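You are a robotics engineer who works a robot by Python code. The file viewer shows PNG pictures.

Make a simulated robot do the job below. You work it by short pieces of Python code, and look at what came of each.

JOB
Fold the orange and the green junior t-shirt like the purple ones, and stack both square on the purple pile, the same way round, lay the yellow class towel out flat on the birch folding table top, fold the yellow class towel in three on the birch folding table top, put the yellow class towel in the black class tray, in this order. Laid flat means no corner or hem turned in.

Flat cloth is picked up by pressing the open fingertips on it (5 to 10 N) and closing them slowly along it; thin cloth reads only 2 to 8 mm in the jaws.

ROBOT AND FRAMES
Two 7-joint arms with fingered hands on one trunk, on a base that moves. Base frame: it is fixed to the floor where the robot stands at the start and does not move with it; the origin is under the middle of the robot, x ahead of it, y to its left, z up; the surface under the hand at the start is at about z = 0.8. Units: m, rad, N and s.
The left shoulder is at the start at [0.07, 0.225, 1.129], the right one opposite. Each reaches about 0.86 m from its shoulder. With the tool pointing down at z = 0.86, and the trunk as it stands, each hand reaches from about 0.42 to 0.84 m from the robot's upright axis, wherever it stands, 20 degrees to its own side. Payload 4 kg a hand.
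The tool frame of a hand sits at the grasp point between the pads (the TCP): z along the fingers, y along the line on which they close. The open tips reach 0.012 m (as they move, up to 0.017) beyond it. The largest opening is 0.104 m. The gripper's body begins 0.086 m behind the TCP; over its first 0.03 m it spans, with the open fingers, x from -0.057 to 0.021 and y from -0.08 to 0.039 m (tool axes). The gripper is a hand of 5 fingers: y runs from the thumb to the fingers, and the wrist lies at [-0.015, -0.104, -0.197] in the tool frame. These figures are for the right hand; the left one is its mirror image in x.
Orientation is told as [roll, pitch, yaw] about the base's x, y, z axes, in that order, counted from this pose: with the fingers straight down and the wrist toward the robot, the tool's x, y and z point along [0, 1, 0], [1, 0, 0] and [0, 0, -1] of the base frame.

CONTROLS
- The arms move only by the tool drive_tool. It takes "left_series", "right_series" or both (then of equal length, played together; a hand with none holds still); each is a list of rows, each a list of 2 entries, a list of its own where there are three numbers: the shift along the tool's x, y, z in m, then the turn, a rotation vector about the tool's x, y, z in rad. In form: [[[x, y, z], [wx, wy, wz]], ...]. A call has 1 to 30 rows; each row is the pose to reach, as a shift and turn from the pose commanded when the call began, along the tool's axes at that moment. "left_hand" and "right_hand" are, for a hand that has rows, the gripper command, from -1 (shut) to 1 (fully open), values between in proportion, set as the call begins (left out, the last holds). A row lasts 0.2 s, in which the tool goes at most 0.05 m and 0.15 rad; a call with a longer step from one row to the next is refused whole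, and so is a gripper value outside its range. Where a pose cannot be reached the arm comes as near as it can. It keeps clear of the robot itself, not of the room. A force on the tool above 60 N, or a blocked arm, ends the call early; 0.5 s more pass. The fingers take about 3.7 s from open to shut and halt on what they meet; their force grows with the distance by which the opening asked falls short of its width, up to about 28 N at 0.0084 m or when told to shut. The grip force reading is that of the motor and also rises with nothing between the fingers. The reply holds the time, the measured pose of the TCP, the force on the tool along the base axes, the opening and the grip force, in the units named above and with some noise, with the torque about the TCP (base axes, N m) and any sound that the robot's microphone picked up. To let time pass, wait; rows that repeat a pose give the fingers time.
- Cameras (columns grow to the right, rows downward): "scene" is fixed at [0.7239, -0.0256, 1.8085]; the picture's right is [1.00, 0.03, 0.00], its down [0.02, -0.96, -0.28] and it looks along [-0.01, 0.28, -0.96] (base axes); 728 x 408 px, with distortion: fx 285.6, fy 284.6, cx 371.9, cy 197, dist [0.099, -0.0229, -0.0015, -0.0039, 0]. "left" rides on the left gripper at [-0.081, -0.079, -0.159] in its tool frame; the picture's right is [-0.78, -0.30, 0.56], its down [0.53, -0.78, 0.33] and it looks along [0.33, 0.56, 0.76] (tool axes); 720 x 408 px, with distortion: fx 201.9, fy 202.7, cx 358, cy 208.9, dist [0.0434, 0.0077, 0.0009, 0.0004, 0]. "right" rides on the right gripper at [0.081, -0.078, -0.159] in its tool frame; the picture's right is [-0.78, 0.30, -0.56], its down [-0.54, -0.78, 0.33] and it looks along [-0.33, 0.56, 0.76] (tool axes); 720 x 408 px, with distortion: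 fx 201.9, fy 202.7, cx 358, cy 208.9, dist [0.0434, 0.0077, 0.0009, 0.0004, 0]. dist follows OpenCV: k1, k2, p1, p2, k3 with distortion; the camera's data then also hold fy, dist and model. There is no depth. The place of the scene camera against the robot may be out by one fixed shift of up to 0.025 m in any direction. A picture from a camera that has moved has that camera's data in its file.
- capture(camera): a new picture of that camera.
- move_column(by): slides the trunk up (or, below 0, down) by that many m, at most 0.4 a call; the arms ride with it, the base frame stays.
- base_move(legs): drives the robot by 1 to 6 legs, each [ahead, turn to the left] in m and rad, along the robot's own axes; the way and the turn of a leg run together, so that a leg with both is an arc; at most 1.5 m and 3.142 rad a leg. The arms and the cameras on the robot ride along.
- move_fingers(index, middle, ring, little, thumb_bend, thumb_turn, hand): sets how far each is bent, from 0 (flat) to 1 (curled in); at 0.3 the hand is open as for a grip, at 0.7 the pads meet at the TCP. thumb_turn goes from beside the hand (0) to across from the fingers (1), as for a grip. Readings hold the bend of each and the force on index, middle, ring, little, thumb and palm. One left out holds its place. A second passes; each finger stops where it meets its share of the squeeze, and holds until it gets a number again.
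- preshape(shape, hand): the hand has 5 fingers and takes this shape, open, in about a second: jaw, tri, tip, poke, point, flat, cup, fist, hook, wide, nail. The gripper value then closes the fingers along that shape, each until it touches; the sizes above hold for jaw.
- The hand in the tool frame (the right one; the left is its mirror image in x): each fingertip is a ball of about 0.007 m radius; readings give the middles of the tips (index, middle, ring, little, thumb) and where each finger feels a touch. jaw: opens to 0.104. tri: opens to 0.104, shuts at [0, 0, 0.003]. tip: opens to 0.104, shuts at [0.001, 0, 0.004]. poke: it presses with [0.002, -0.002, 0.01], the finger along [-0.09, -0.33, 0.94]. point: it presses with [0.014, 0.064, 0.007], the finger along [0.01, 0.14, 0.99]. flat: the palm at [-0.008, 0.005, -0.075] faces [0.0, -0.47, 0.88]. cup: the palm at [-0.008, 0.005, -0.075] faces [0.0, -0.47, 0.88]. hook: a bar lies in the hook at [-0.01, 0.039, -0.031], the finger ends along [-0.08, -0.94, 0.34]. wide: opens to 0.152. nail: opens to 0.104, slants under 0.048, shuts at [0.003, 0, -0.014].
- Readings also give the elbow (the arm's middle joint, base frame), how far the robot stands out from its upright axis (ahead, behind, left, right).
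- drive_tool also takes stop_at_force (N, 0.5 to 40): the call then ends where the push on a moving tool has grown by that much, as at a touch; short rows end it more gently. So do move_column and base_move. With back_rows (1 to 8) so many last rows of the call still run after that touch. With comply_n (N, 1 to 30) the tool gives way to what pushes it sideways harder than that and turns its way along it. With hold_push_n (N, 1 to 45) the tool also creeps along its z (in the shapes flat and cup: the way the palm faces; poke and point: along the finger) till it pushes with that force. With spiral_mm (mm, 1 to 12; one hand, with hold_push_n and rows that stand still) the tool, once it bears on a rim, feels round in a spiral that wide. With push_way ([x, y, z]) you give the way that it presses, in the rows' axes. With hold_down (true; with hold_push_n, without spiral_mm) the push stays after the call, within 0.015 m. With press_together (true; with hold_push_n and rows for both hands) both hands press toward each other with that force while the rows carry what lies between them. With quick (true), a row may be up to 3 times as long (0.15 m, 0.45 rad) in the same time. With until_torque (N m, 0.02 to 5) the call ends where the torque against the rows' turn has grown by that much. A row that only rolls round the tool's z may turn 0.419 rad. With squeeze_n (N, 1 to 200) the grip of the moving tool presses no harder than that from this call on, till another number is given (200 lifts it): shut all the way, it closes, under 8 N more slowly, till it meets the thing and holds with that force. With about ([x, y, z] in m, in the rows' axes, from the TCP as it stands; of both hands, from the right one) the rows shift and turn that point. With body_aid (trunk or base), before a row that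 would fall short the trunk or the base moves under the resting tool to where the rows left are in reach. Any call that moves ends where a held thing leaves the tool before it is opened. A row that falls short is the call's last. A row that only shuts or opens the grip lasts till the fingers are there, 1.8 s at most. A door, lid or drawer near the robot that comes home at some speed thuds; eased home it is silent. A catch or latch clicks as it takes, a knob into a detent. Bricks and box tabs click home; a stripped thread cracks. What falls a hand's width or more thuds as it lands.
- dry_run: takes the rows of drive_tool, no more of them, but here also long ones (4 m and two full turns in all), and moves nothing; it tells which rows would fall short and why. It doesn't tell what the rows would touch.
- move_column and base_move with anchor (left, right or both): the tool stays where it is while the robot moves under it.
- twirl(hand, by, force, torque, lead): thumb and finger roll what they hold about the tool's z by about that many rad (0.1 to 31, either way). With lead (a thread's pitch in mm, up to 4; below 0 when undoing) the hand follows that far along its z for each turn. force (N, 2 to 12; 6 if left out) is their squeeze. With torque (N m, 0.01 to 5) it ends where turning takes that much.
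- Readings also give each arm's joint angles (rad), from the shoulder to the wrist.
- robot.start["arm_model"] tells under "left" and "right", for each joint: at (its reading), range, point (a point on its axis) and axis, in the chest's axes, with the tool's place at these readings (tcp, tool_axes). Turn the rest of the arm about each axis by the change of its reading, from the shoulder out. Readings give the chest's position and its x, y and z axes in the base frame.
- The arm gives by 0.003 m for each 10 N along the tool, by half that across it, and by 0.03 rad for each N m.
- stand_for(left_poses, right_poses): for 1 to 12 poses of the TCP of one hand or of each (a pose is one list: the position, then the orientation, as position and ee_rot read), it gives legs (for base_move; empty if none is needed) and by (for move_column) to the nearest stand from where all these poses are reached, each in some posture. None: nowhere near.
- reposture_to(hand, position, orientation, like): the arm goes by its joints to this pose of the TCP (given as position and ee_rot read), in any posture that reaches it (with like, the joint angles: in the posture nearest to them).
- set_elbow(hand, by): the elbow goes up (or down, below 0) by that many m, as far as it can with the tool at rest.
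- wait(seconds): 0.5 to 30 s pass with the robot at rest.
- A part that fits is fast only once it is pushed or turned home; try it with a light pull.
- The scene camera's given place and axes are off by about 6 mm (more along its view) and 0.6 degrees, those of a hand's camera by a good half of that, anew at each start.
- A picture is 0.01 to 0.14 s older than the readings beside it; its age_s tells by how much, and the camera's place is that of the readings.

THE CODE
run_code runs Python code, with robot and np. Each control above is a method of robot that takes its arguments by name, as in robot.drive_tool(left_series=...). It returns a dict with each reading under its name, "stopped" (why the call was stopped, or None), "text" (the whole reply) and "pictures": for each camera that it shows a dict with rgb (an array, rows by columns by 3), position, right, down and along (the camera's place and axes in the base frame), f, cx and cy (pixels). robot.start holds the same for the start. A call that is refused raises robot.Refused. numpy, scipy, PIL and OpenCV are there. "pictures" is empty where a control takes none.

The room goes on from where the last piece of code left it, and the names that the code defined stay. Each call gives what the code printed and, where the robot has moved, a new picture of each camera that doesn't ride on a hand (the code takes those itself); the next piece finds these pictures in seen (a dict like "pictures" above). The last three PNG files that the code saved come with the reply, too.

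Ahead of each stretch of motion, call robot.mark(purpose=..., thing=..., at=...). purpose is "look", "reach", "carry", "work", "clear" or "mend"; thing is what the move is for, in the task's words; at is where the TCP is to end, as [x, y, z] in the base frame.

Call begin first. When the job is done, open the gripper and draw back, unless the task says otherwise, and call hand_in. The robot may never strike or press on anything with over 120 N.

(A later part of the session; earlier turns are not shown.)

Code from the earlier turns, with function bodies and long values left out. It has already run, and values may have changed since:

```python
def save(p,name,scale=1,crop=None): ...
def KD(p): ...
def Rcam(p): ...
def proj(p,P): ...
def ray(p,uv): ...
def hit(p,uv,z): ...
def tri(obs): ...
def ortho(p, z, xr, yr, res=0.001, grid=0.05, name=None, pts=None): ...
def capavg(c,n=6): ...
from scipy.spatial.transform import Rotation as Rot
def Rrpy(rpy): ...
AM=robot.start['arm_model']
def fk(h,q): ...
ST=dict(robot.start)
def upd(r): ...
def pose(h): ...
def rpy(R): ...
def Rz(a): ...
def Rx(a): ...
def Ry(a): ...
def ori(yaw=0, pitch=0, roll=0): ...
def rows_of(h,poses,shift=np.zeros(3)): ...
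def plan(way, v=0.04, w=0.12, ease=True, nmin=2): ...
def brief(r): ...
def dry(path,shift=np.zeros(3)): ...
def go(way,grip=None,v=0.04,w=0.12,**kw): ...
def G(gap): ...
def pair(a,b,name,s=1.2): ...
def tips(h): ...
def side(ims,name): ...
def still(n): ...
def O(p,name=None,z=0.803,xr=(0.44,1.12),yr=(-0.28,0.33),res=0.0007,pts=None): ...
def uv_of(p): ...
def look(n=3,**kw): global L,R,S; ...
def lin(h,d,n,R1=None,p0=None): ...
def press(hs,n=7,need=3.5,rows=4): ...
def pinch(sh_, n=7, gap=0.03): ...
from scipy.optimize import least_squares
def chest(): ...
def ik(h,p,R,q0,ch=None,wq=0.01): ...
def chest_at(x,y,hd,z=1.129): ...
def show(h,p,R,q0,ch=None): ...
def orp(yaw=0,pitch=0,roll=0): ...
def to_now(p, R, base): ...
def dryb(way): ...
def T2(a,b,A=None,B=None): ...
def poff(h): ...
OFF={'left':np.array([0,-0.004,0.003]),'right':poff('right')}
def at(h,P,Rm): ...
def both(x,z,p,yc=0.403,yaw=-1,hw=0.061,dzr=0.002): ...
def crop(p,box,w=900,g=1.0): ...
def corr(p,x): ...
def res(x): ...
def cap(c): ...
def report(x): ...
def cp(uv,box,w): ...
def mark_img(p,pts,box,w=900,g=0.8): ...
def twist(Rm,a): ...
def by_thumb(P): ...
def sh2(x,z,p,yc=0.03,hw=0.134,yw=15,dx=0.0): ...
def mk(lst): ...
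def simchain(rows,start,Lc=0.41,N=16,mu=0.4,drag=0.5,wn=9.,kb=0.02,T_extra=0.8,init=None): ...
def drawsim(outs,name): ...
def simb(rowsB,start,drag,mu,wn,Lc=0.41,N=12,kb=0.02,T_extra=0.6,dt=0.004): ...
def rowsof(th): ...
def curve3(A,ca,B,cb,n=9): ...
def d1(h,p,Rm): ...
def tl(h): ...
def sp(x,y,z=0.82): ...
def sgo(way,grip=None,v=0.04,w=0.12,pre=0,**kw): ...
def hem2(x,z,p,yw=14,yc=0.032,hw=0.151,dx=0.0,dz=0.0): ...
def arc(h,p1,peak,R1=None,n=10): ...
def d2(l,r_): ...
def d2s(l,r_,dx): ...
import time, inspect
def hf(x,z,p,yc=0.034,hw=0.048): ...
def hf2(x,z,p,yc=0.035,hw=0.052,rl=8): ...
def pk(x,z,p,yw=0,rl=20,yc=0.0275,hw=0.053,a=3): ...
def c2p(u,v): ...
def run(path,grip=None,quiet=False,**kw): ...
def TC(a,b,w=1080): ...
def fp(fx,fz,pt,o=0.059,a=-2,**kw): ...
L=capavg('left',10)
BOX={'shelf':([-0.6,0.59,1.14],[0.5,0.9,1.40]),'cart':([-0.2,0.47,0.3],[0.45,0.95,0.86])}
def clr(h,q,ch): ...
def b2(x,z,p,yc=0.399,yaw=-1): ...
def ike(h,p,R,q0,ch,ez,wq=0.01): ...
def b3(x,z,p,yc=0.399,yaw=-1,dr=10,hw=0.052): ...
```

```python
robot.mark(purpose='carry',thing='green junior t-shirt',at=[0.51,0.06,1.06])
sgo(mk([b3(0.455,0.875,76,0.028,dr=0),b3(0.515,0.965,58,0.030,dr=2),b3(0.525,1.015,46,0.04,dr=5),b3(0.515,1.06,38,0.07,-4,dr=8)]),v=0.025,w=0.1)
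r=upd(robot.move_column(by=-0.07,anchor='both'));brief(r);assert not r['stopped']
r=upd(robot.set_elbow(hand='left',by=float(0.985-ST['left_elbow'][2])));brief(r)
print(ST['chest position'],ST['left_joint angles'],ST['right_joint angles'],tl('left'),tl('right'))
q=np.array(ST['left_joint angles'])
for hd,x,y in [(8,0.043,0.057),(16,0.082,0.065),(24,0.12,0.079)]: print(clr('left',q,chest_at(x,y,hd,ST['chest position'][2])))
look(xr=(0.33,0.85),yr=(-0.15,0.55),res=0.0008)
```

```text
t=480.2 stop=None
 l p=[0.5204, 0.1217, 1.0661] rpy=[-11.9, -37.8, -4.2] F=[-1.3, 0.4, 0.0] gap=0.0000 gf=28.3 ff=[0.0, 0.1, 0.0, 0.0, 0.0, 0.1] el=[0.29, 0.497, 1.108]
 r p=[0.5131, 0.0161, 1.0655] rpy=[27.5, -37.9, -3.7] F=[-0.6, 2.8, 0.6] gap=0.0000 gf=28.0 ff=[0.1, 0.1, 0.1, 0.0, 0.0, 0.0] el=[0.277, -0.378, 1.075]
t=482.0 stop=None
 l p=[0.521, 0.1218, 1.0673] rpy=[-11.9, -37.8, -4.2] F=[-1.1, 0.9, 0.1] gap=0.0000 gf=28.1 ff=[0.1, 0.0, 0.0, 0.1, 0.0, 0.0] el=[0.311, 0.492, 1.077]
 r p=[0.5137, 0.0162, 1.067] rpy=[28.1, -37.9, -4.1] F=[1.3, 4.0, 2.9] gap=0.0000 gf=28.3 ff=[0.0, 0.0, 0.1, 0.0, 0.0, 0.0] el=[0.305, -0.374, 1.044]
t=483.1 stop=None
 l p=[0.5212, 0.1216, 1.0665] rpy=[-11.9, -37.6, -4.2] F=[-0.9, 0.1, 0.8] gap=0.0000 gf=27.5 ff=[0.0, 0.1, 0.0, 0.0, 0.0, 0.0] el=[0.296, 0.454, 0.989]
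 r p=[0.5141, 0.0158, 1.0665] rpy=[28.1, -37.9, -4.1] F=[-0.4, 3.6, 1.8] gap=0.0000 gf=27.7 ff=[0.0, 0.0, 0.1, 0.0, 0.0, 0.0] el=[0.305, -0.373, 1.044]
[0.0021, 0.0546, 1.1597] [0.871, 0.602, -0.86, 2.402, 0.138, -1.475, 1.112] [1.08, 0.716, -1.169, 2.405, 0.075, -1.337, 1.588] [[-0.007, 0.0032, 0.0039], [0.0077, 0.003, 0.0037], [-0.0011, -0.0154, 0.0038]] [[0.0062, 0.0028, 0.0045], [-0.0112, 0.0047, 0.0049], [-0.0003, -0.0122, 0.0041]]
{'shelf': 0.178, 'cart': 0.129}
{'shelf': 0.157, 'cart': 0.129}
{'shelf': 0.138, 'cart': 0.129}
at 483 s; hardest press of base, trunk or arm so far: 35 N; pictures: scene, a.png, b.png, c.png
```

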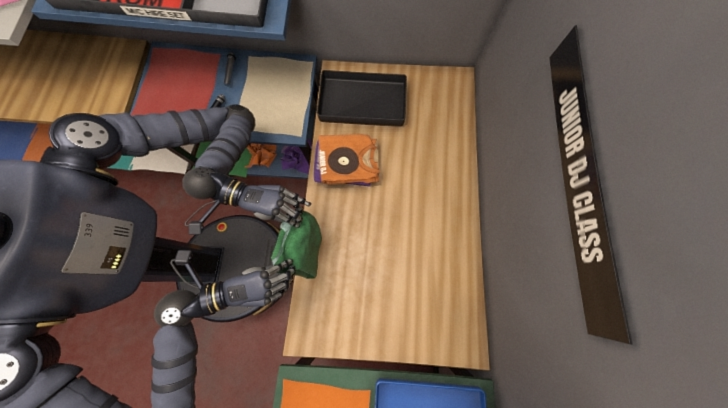

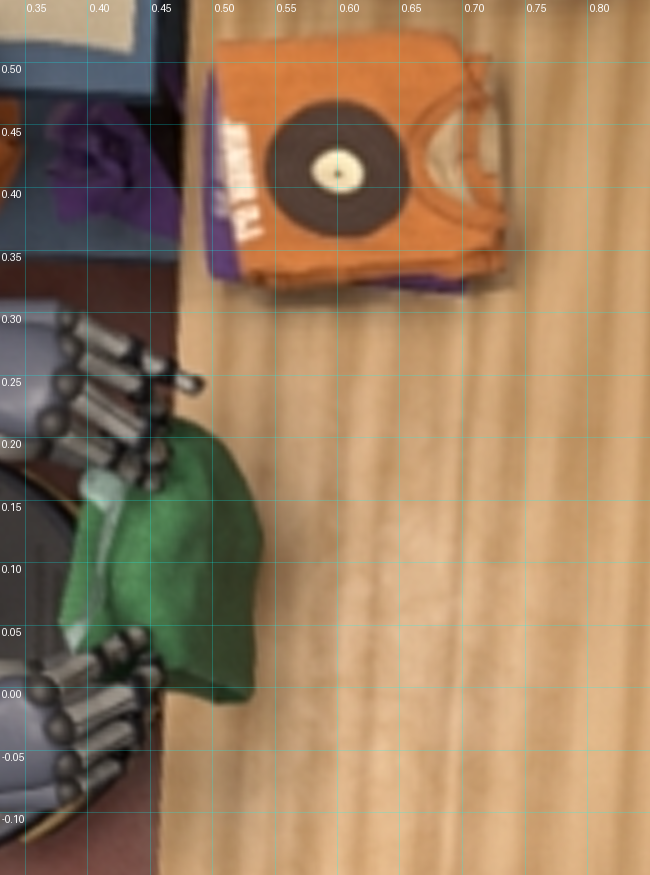

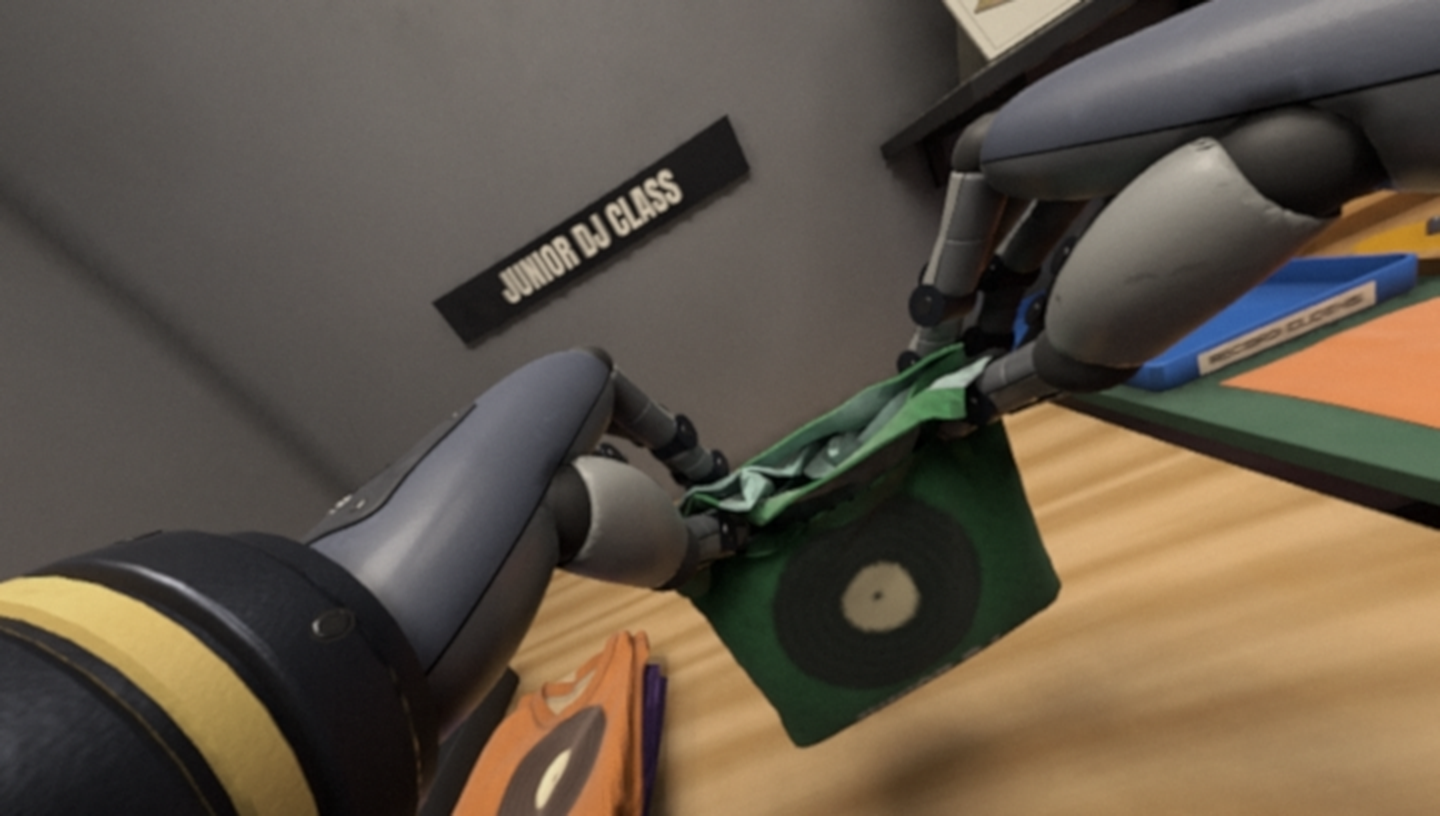

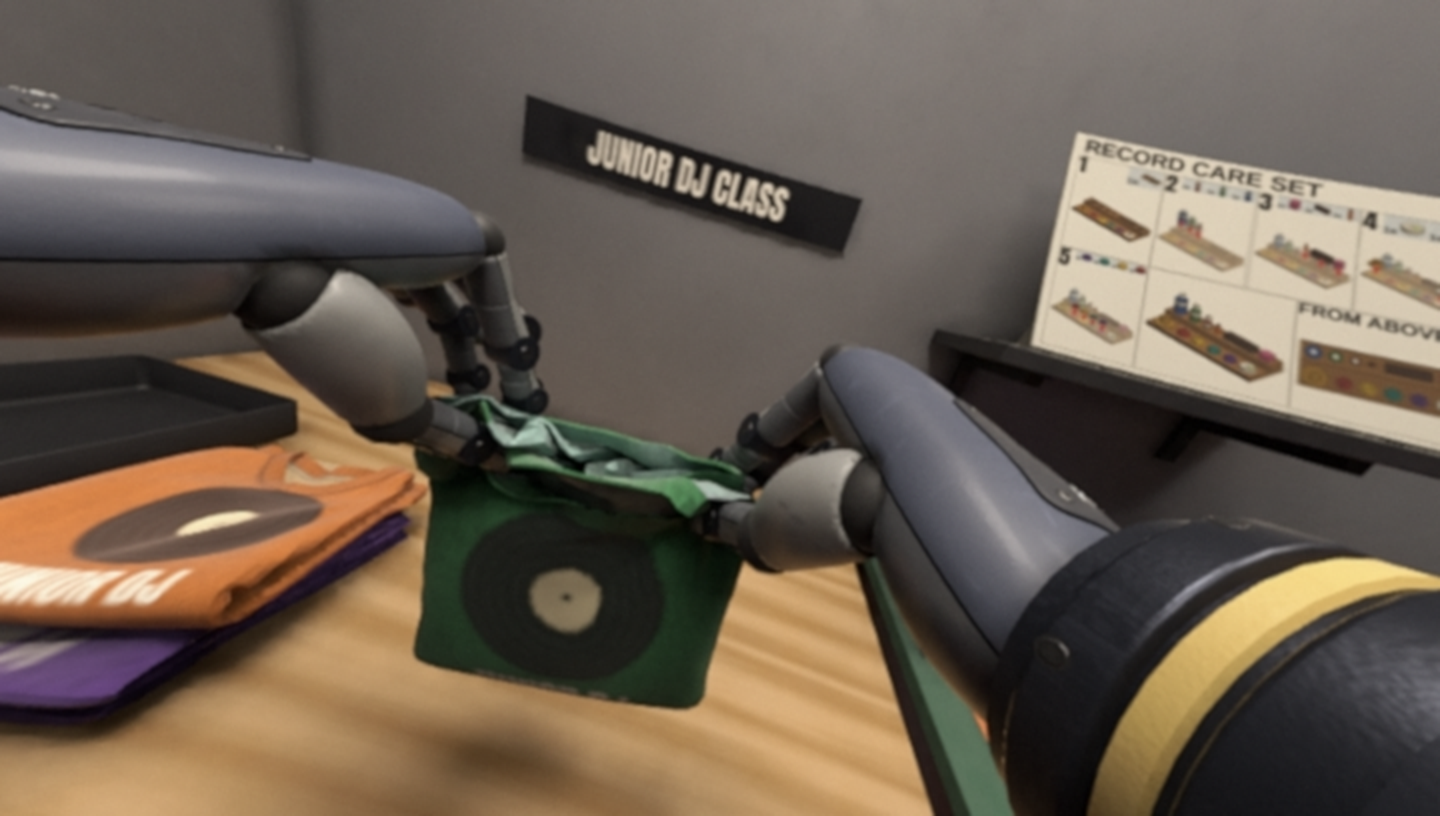

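```python
a=T2((800,747),(417,655));b=T2((1059,592),(699,705));c=T2((878,596),(565,598))
if min(a[2],b[2])>0.88:
    robot.mark(purpose='carry',thing='green junior t-shirt',at=[0.58,0.30,1.06])
    r=upd(robot.base_move(legs=[[0.122,0.42]]));brief(r);print(ST['robot x, y, heading'])
    look(xr=(0.33,0.85),yr=(0.0,0.65),res=0.0008)
```

```text
[0.5223 0.1581 0.8998] [array([0.1, 0.4]), array([ 0.2, -0.3])]
[ 0.5418 -0.0176  0.8995] [array([-0.,  0.]), array([-0.,  0.])]
[0.5162 0.0771 0.9786] [array([0.5, 0.9]), array([ 0.4, -0.8])]
t=485.5 stop=None
 l p=[0.5702, 0.3527, 1.0661] rpy=[-11.9, -37.7, 19.7] F=[0.1, -0.6, -0.9] gap=0.0000 gf=27.8 ff=[0.0, 0.0, 0.0, 0.0, 0.1, 0.0] el=[0.229, 0.564, 0.989]
 r p=[0.6068, 0.2529, 1.0657] rpy=[28.1, -37.8, 19.8] F=[-2.3, 2.9, 1.7] gap=0.0000 gf=28.1 ff=[0.0, 0.0, 0.1, 0.0, 0.0, 0.0] el=[0.573, -0.188, 1.043]
[0.1263, 0.0787, 0.417]
at 487 s; hardest press of base, trunk or arm so far: 35 N; pictures: scene, a.png, b.png, c.png
```

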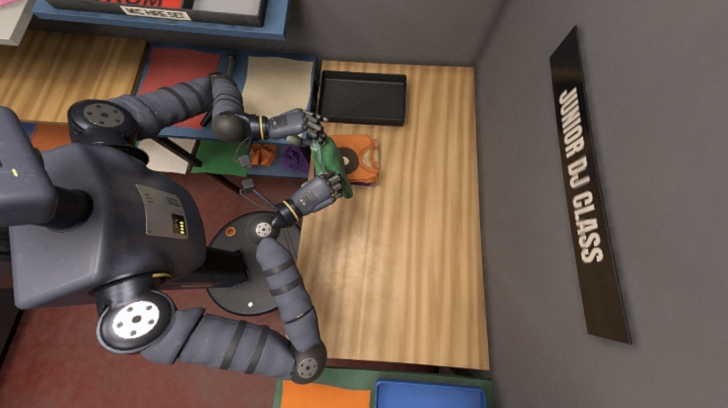

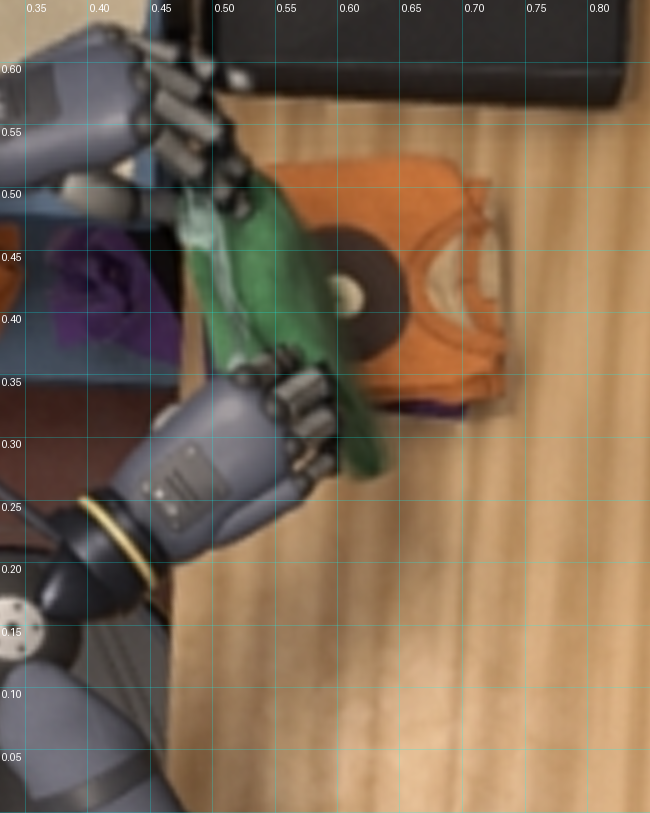

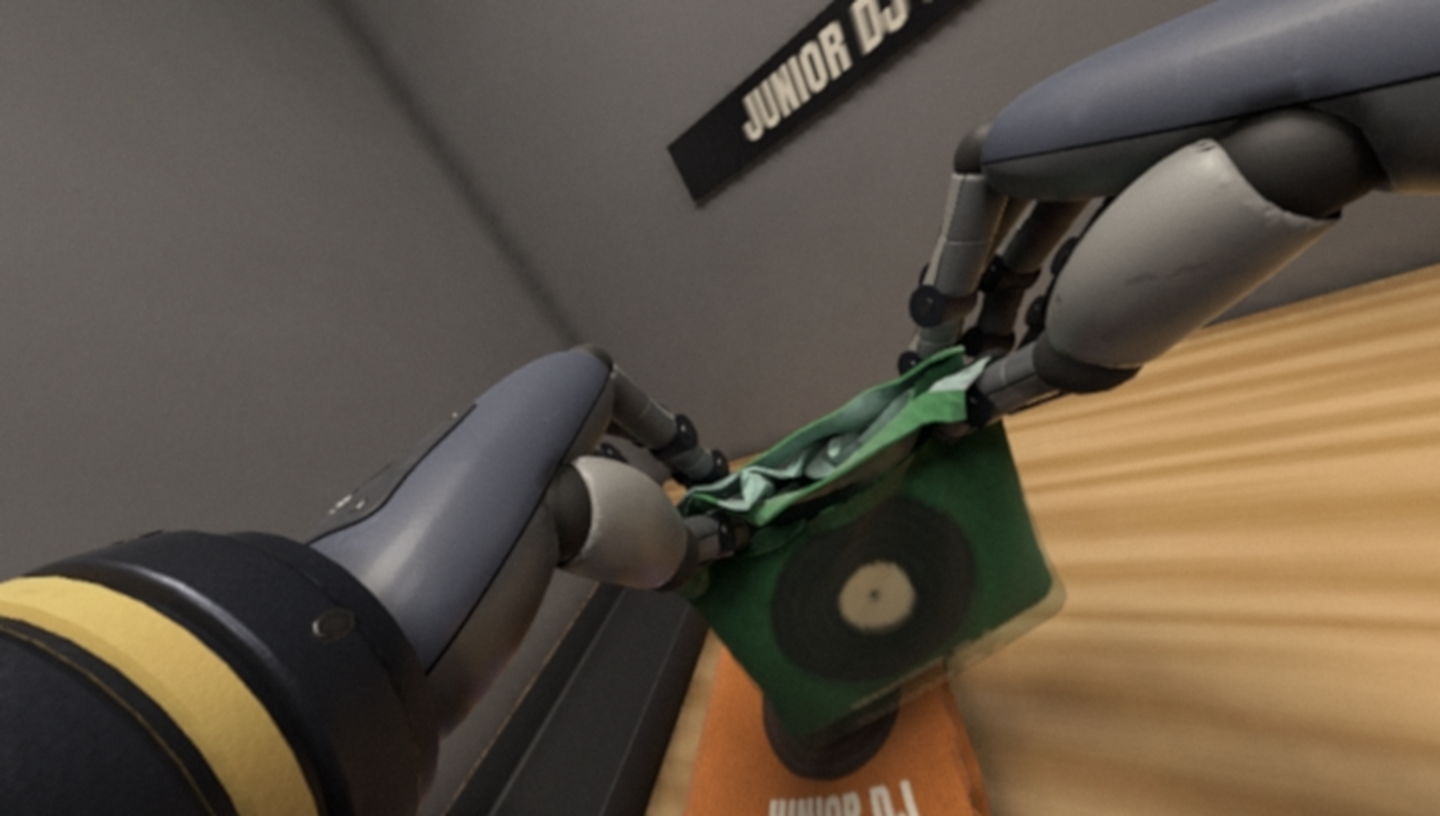

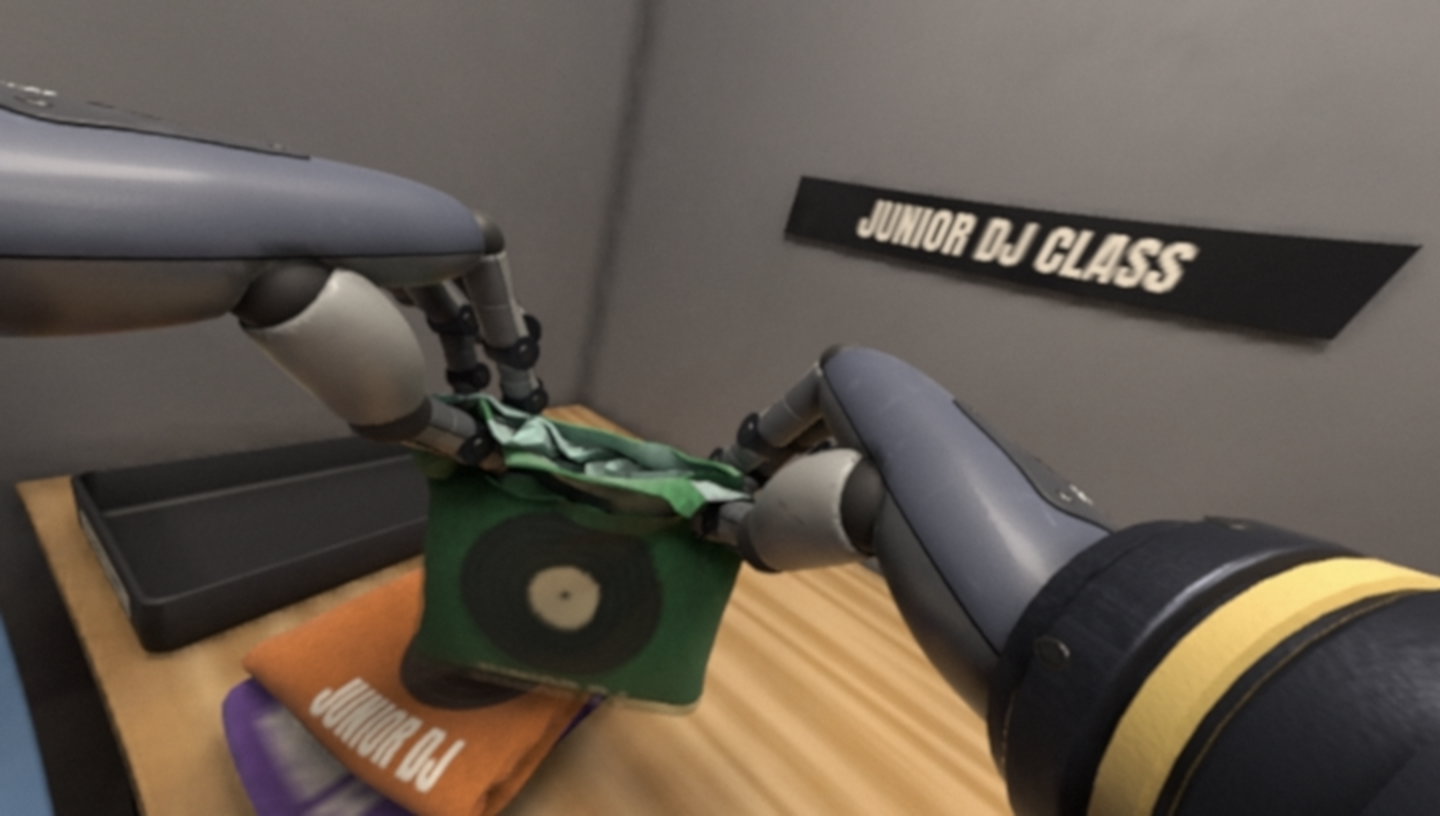

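```python
robot.mark(purpose='carry',thing='green junior t-shirt',at=[0.513,0.40,1.045])
sgo(mk([b3(0.54,1.058,37,0.365,8,dr=9),b3(0.513,1.045,35,0.400,-1,dr=9)]),v=0.018,w=0.07)
print(ST['left_joint angles'],ST['right_joint angles'],clr('left',np.array(ST['left_joint angles']),chest()))
time.sleep(1)
look(xr=(0.40,0.85),yr=(0.2,0.62),res=0.0006,z=0.85)
```

```text
t=489.4 stop=stopped in row 10 (left hand): the arm was blocked (forearm on something outside); the commanded pose is now the measured one
 l p=[0.5192, 0.4439, 1.055] rpy=[-10.9, -35.2, 0.8] F=[1.5, 1.6, 0.7] gap=0.0000 gf=27.5 ff=[0.0, 0.0, 0.0, 0.0, 0.0, 0.1] el=[0.054, 0.632, 1.078]
 r p=[0.5197, 0.339, 1.0551] rpy=[29.0, -35.7, 0.9] F=[-1.2, 1.8, 3.3] gap=0.0000 gf=28.0 ff=[0.0, 0.0, 0.0, 0.1, 0.0, 0.0] el=[0.521, 0.028, 0.974]
Traceback (most recent call last):
  File "code175", line 2, in <module>
    sgo(mk([b3(0.54,1.058,37,0.365,8,dr=9),b3(0.513,1.045,35,0.400,-1,dr=9)]),v=0.018,w=0.07)
    ~~~^^^^^^^^^^^^^^^^^^^^^^^^^^^^^^^^^^^^^^^^^^^^^^^^^^^^^^^^^^^^^^^^^^^^^^^^^^^^^^^^^^^^^^
  File "code103", line 6, in sgo
    return run(path,grip,**kw)
  File "code155", line 6, in run
    raise SystemError('stopped')
SystemError: stopped
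at 489 s; hardest press of base, trunk or arm so far: 35 N; pictures: scene
```

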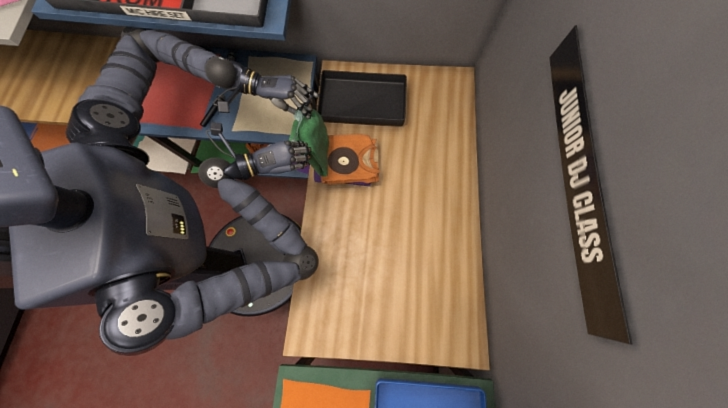

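```python
print([k for k in ST if 'leant' in k], ST['left_joint angles'],ST['right_joint angles'],clr('left',np.array(ST['left_joint angles']),chest()))
robot.mark(purpose='mend',thing='green junior t-shirt',at=list(map(float,pose('left')[0])))
r=upd(robot.set_elbow(hand='left',by=-0.115));brief(r);print(r['stopped'],[k for k in r if 'leant' in k])
print(ST['left_joint angles'],clr('left',np.array(ST['left_joint angles']),chest()))
look(xr=(0.40,0.85),yr=(0.2,0.62),res=0.0006,z=0.85)
```

```text
['the left forearm leant on something, up to 19 N', 'the left forearm leant on something, up to 42 N', 'the left forearm leant on something, up to 13 N', 'the left forearm leant on something, up to 20 N'] [0.705, 1.234, -0.637, 2.332, 0.808, -0.668, 0.813] [0.958, 0.009, -1.278, 2.178, -0.414, -2.007, 1.482] {'shelf': 0.035, 'cart': 0.209}
t=490.9 stop=None
 l p=[0.5191, 0.4444, 1.0548] rpy=[-11.0, -35.3, 0.8] F=[0.7, 0.2, 0.9] gap=0.0000 gf=28.3 ff=[0.1, 0.1, 0.0, 0.0, 0.0, 0.2] el=[0.089, 0.5801, 0.964]
 r p=[0.5199, 0.3391, 1.0552] rpy=[29.0, -35.7, 0.9] F=[-0.6, 3.2, 1.4] gap=0.0000 gf=27.8 ff=[0.0, 0.0, 0.1, 0.0, 0.0, 0.1] el=[0.521, 0.027, 0.975]
None []
[0.389, 0.85, -0.15, 2.332, 0.915, -0.998, 0.429] {'shelf': 0.083, 'cart': 0.104}
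at 492 s; hardest press of base, trunk or arm so far: 35 N; pictures: scene, a.png, b.png, c.png
```

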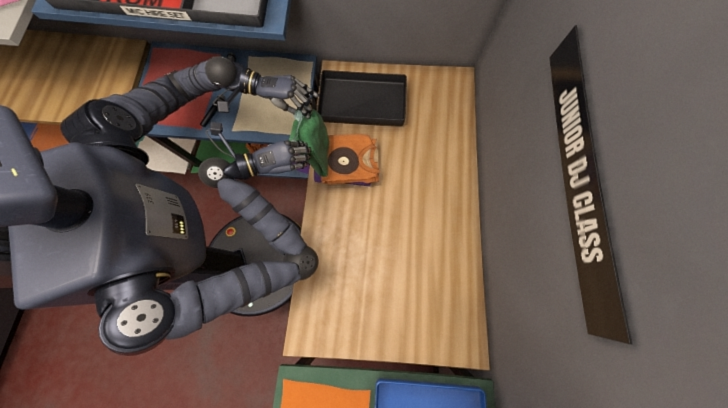

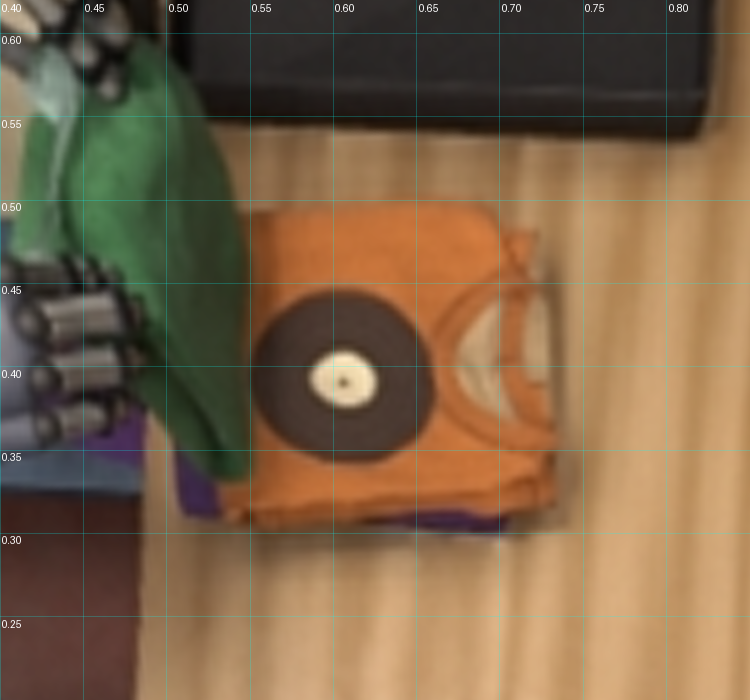

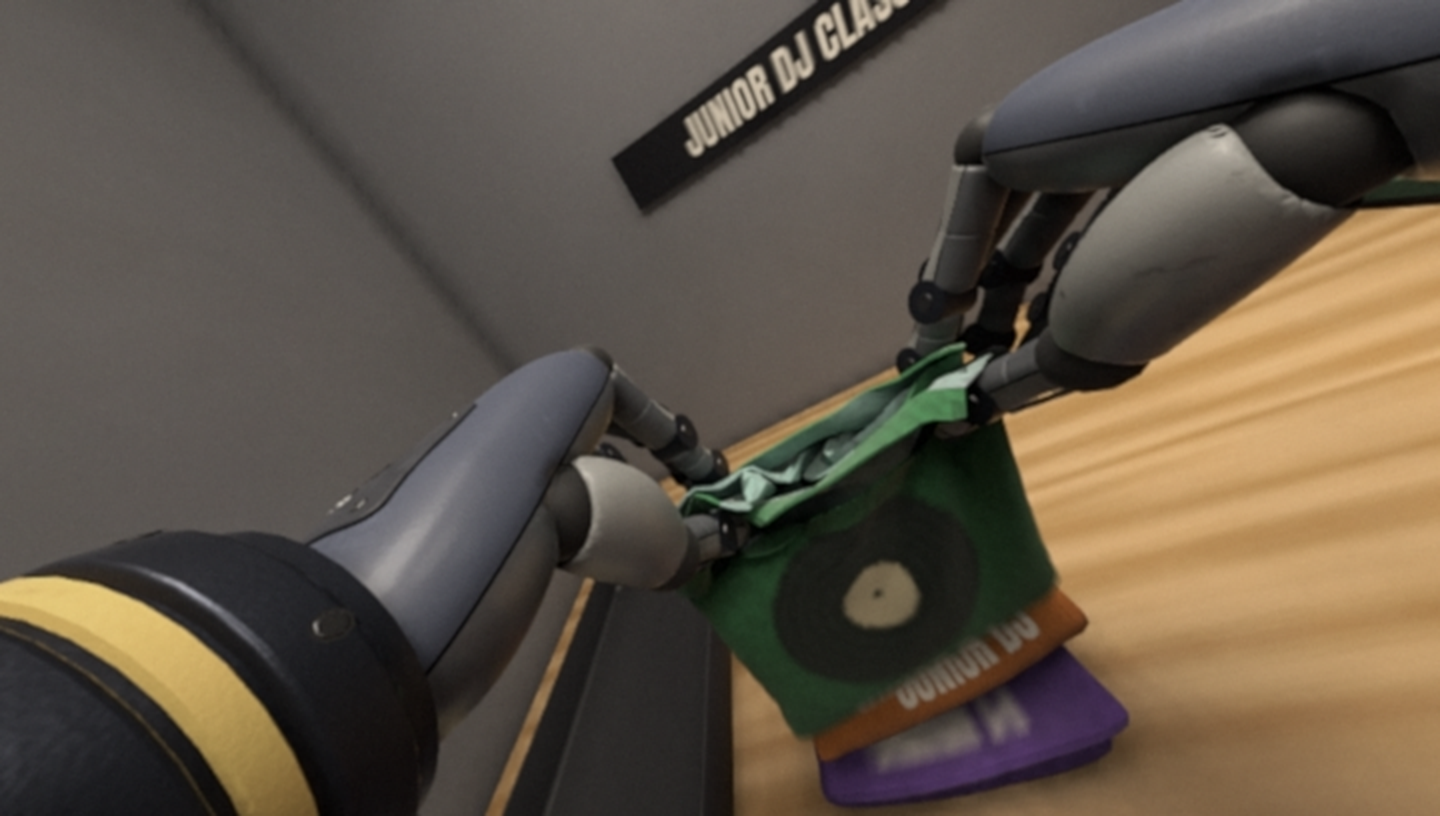

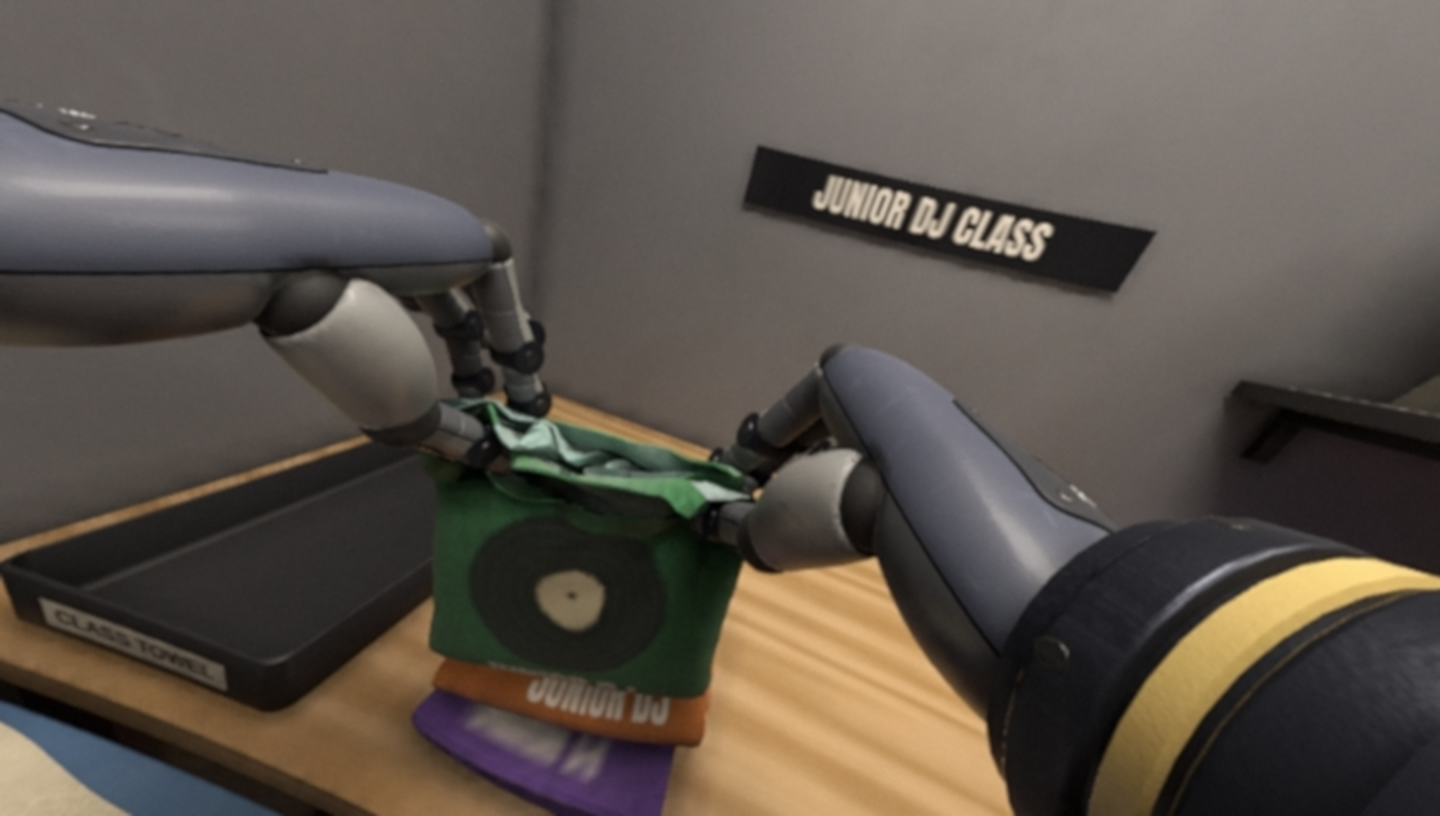

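```python
T2((800,737),(432,650));T2((1057,578),(708,694));T2((820,762),(435,686));T2((1086,625),(702,744));T2((826,790),(413,720))
print(np.round(hit(L,np.array([[1128/2,718/2]]),0.83),3))
```

```text
[0.5197 0.485  0.8791] [array([0. , 0.1]), array([ 0., -0.])]
[0.5492 0.3068 0.8916] [array([-0.3, -0.4]), array([-0.2,  0.4])]
[0.5339 0.4929 0.8237] [array([0.2, 0.6]), array([ 0.4, -0.5])]
[0.556  0.2977 0.8355] [array([-0.2, -0.3]), array([-0.1,  0.3])]
[0.5277 0.4999 0.7995] [array([1.1, 3.5]), array([ 2.1, -3. ])]
[[0.511 0.316 0.83 ]]
at 492 s; hardest press of base, trunk or arm so far: 35 N; pictures: none, as the robot has not moved
```

```python
robot.mark(purpose='carry',thing='green junior t-shirt',at=[0.503,0.398,1.01])
sgo(mk([b3(0.503,1.035,31,0.398,-2,dr=10),b3(0.504,1.010,28,0.398,-2,dr=10)]),v=0.012,w=0.05)
print(ST['left_joint angles'],ST['right_joint angles'],clr('left',np.array(ST['left_joint angles']),chest()))
look(xr=(0.40,0.85),yr=(0.2,0.62),res=0.0006,z=0.85)
```

```text
t=493.2 stop=None
 l p=[0.5076, 0.4504, 1.0163] rpy=[-9.7, -28.0, -2.2] F=[0.4, 2.1, 1.5] gap=0.0000 gf=27.8 ff=[0.0, 0.0, 0.0, 0.0, 0.0, 0.0] el=[0.075, 0.587, 0.975]
 r p=[0.5043, 0.3435, 1.0166] rpy=[30.0, -27.8, -1.9] F=[-2.8, 3.6, 2.5] gap=0.0000 gf=28.4 ff=[0.0, 0.0, 0.1, 0.1, 0.1, 0.0] el=[0.489, 0.031, 0.941]
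[0.36, 0.908, -0.182, 2.292, 1.005, -1.014, 0.358] [0.822, -0.04, -1.255, 2.14, -0.454, -2.011, 1.518] {'shelf': 0.078, 'cart': 0.115}
at 493 s; hardest press of base, trunk or arm so far: 35 N; pictures: scene, a.png, b.png, c.png
```

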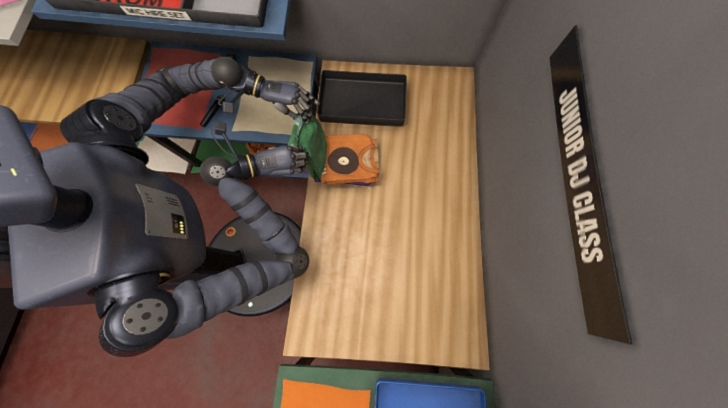

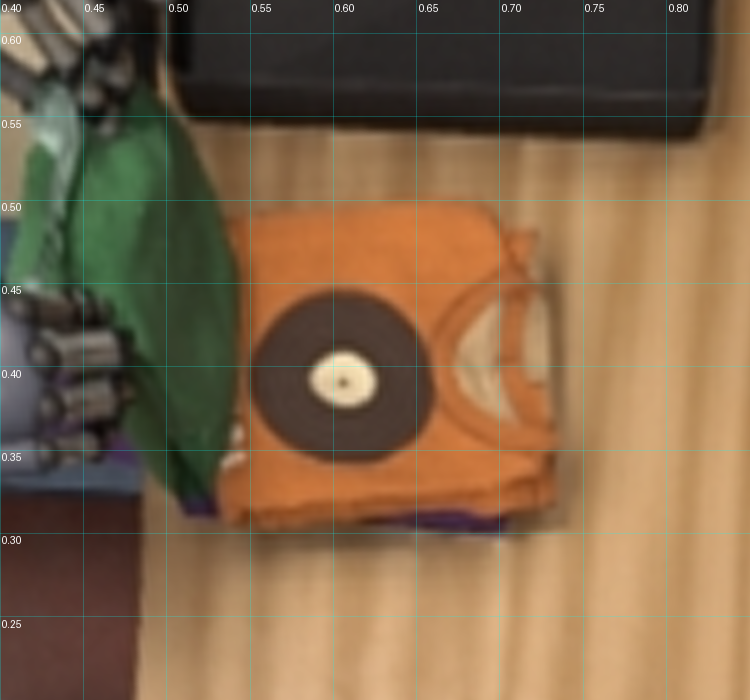

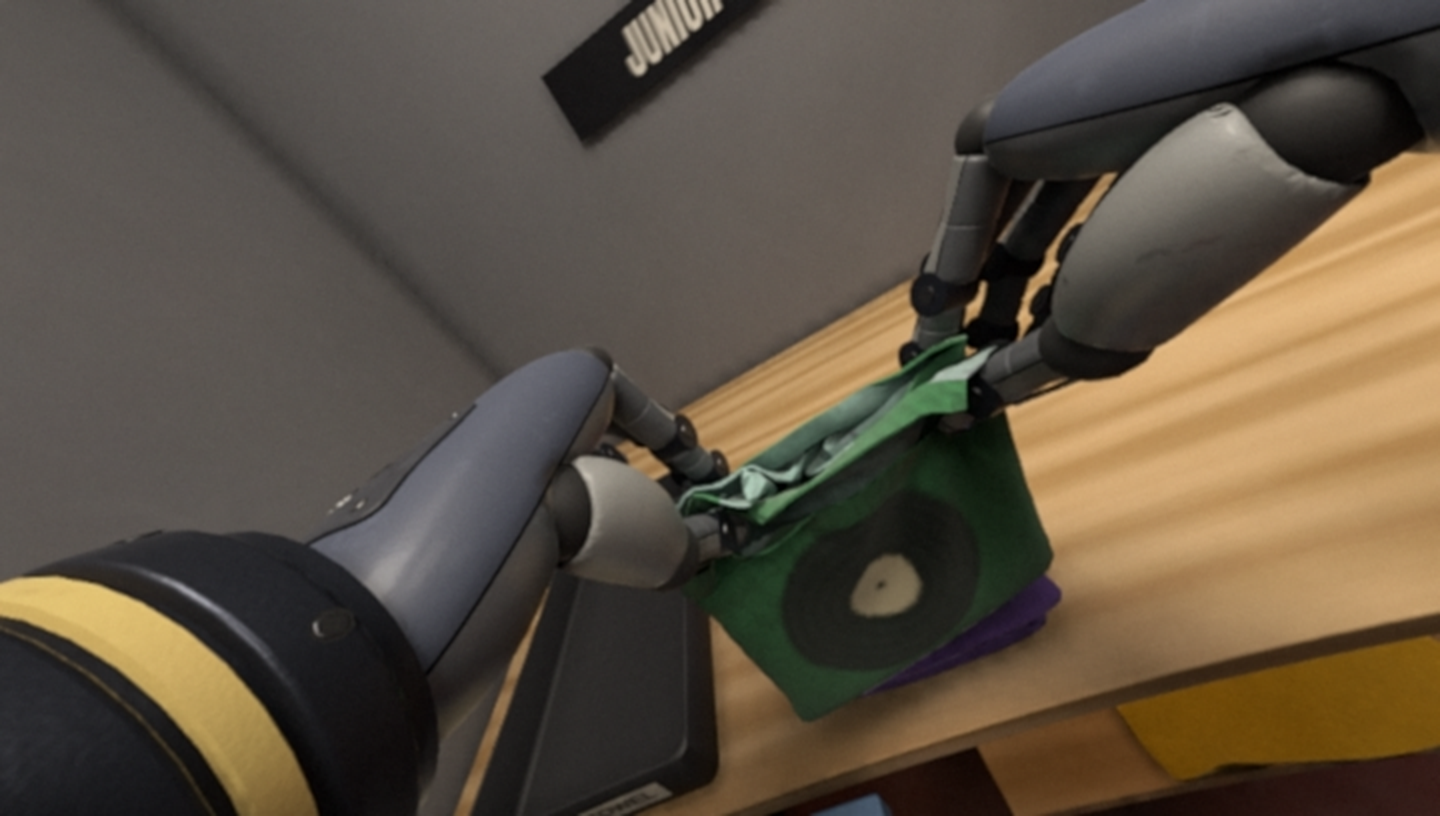

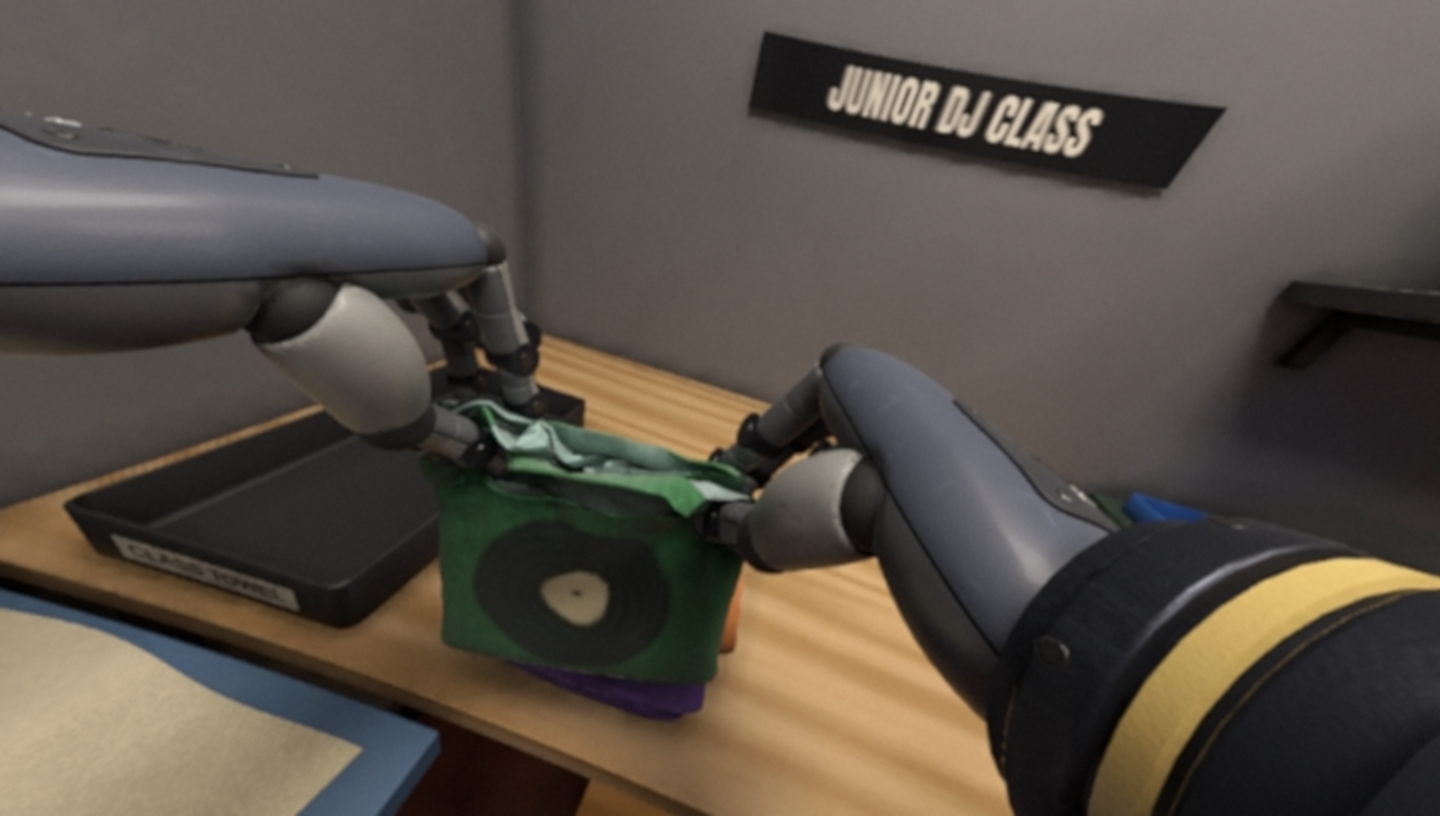

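```python
robot.mark(purpose='carry',thing='green junior t-shirt',at=[0.668,0.398,0.89])
pp=plan(mk([b3(0.555,1.006,22,0.398,-2,dr=10),b3(0.606,0.981,12,0.398,-1.5,dr=9),b3(0.646,0.936,0,0.398,-1,dr=7),b3(0.667,0.890,-10,0.398,-1,dr=5)]),0.016,0.06)
t=dry(pp);print(t[:200]);assert t.startswith('every')
n=len(pp['left']);k=n//3
run({h:pp[h][:k] for h in pp})
c=clr('left',np.array(ST['left_joint angles']),chest());print(c)
assert c['shelf']>0.065 and c['cart']>0.08
run({h:pp[h][k:] for h in pp})
print(ST['left_joint angles'],ST['right_joint angles'],clr('left',np.array(ST['left_joint angles']),chest()))
look(xr=(0.40,0.85),yr=(0.2,0.62),res=0.0006,z=0.87)
```

```text
every row is in reach
left fingertips at the last pose, as now bent (base frame): [[0.676, 0.442, 0.891], [0.676, 0.456, 0.887], [0.674, 0.477, 0.886], [0.715, 0.494, 0.887], [0.658, 0.449, 0.892]]
ri
t=494.8 stop=None
 l p=[0.5671, 0.4507, 1.0106] rpy=[-10.5, -21.0, -2.0] F=[0.6, 1.2, -0.7] gap=0.0000 gf=28.1 ff=[0.1, 0.0, 0.0, 0.0, 0.0, 0.0] el=[0.158, 0.582, 0.977]
 r p=[0.5631, 0.3438, 1.0095] rpy=[29.8, -20.7, -1.8] F=[-1.6, 1.8, 1.1] gap=0.0000 gf=27.8 ff=[0.0, 0.0, 0.1, 0.0, 0.0, 0.1] el=[0.501, 0.007, 0.94]
{'shelf': 0.072, 'cart': 0.117}
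t=497.6 stop=None
 l p=[0.6736, 0.4513, 0.8924] rpy=[-14.8, 10.3, -1.0] F=[1.4, 1.7, 0.9] gap=0.0000 gf=27.4 ff=[0.0, 0.0, 0.1, 0.0, 0.0, 0.0] el=[0.306, 0.52, 1.01]
 r p=[0.6721, 0.3443, 0.893] rpy=[25.2, 10.1, -0.9] F=[-2.3, 1.9, 2.6] gap=0.0000 gf=28.3 ff=[0.0, 0.1, 0.1, 0.1, 0.0, 0.0] el=[0.523, -0.024, 0.951]
[1.025, 0.358, -0.702, 1.192, 1.004, -1.407, 0.162] [0.84, 0.14, -0.801, 1.587, 0.346, -1.569, 1.45] {'shelf': 0.101, 'cart': 0.15}
at 499 s; hardest press of base, trunk or arm so far: 35 N; pictures: scene, a.png, b.png, c.png
```

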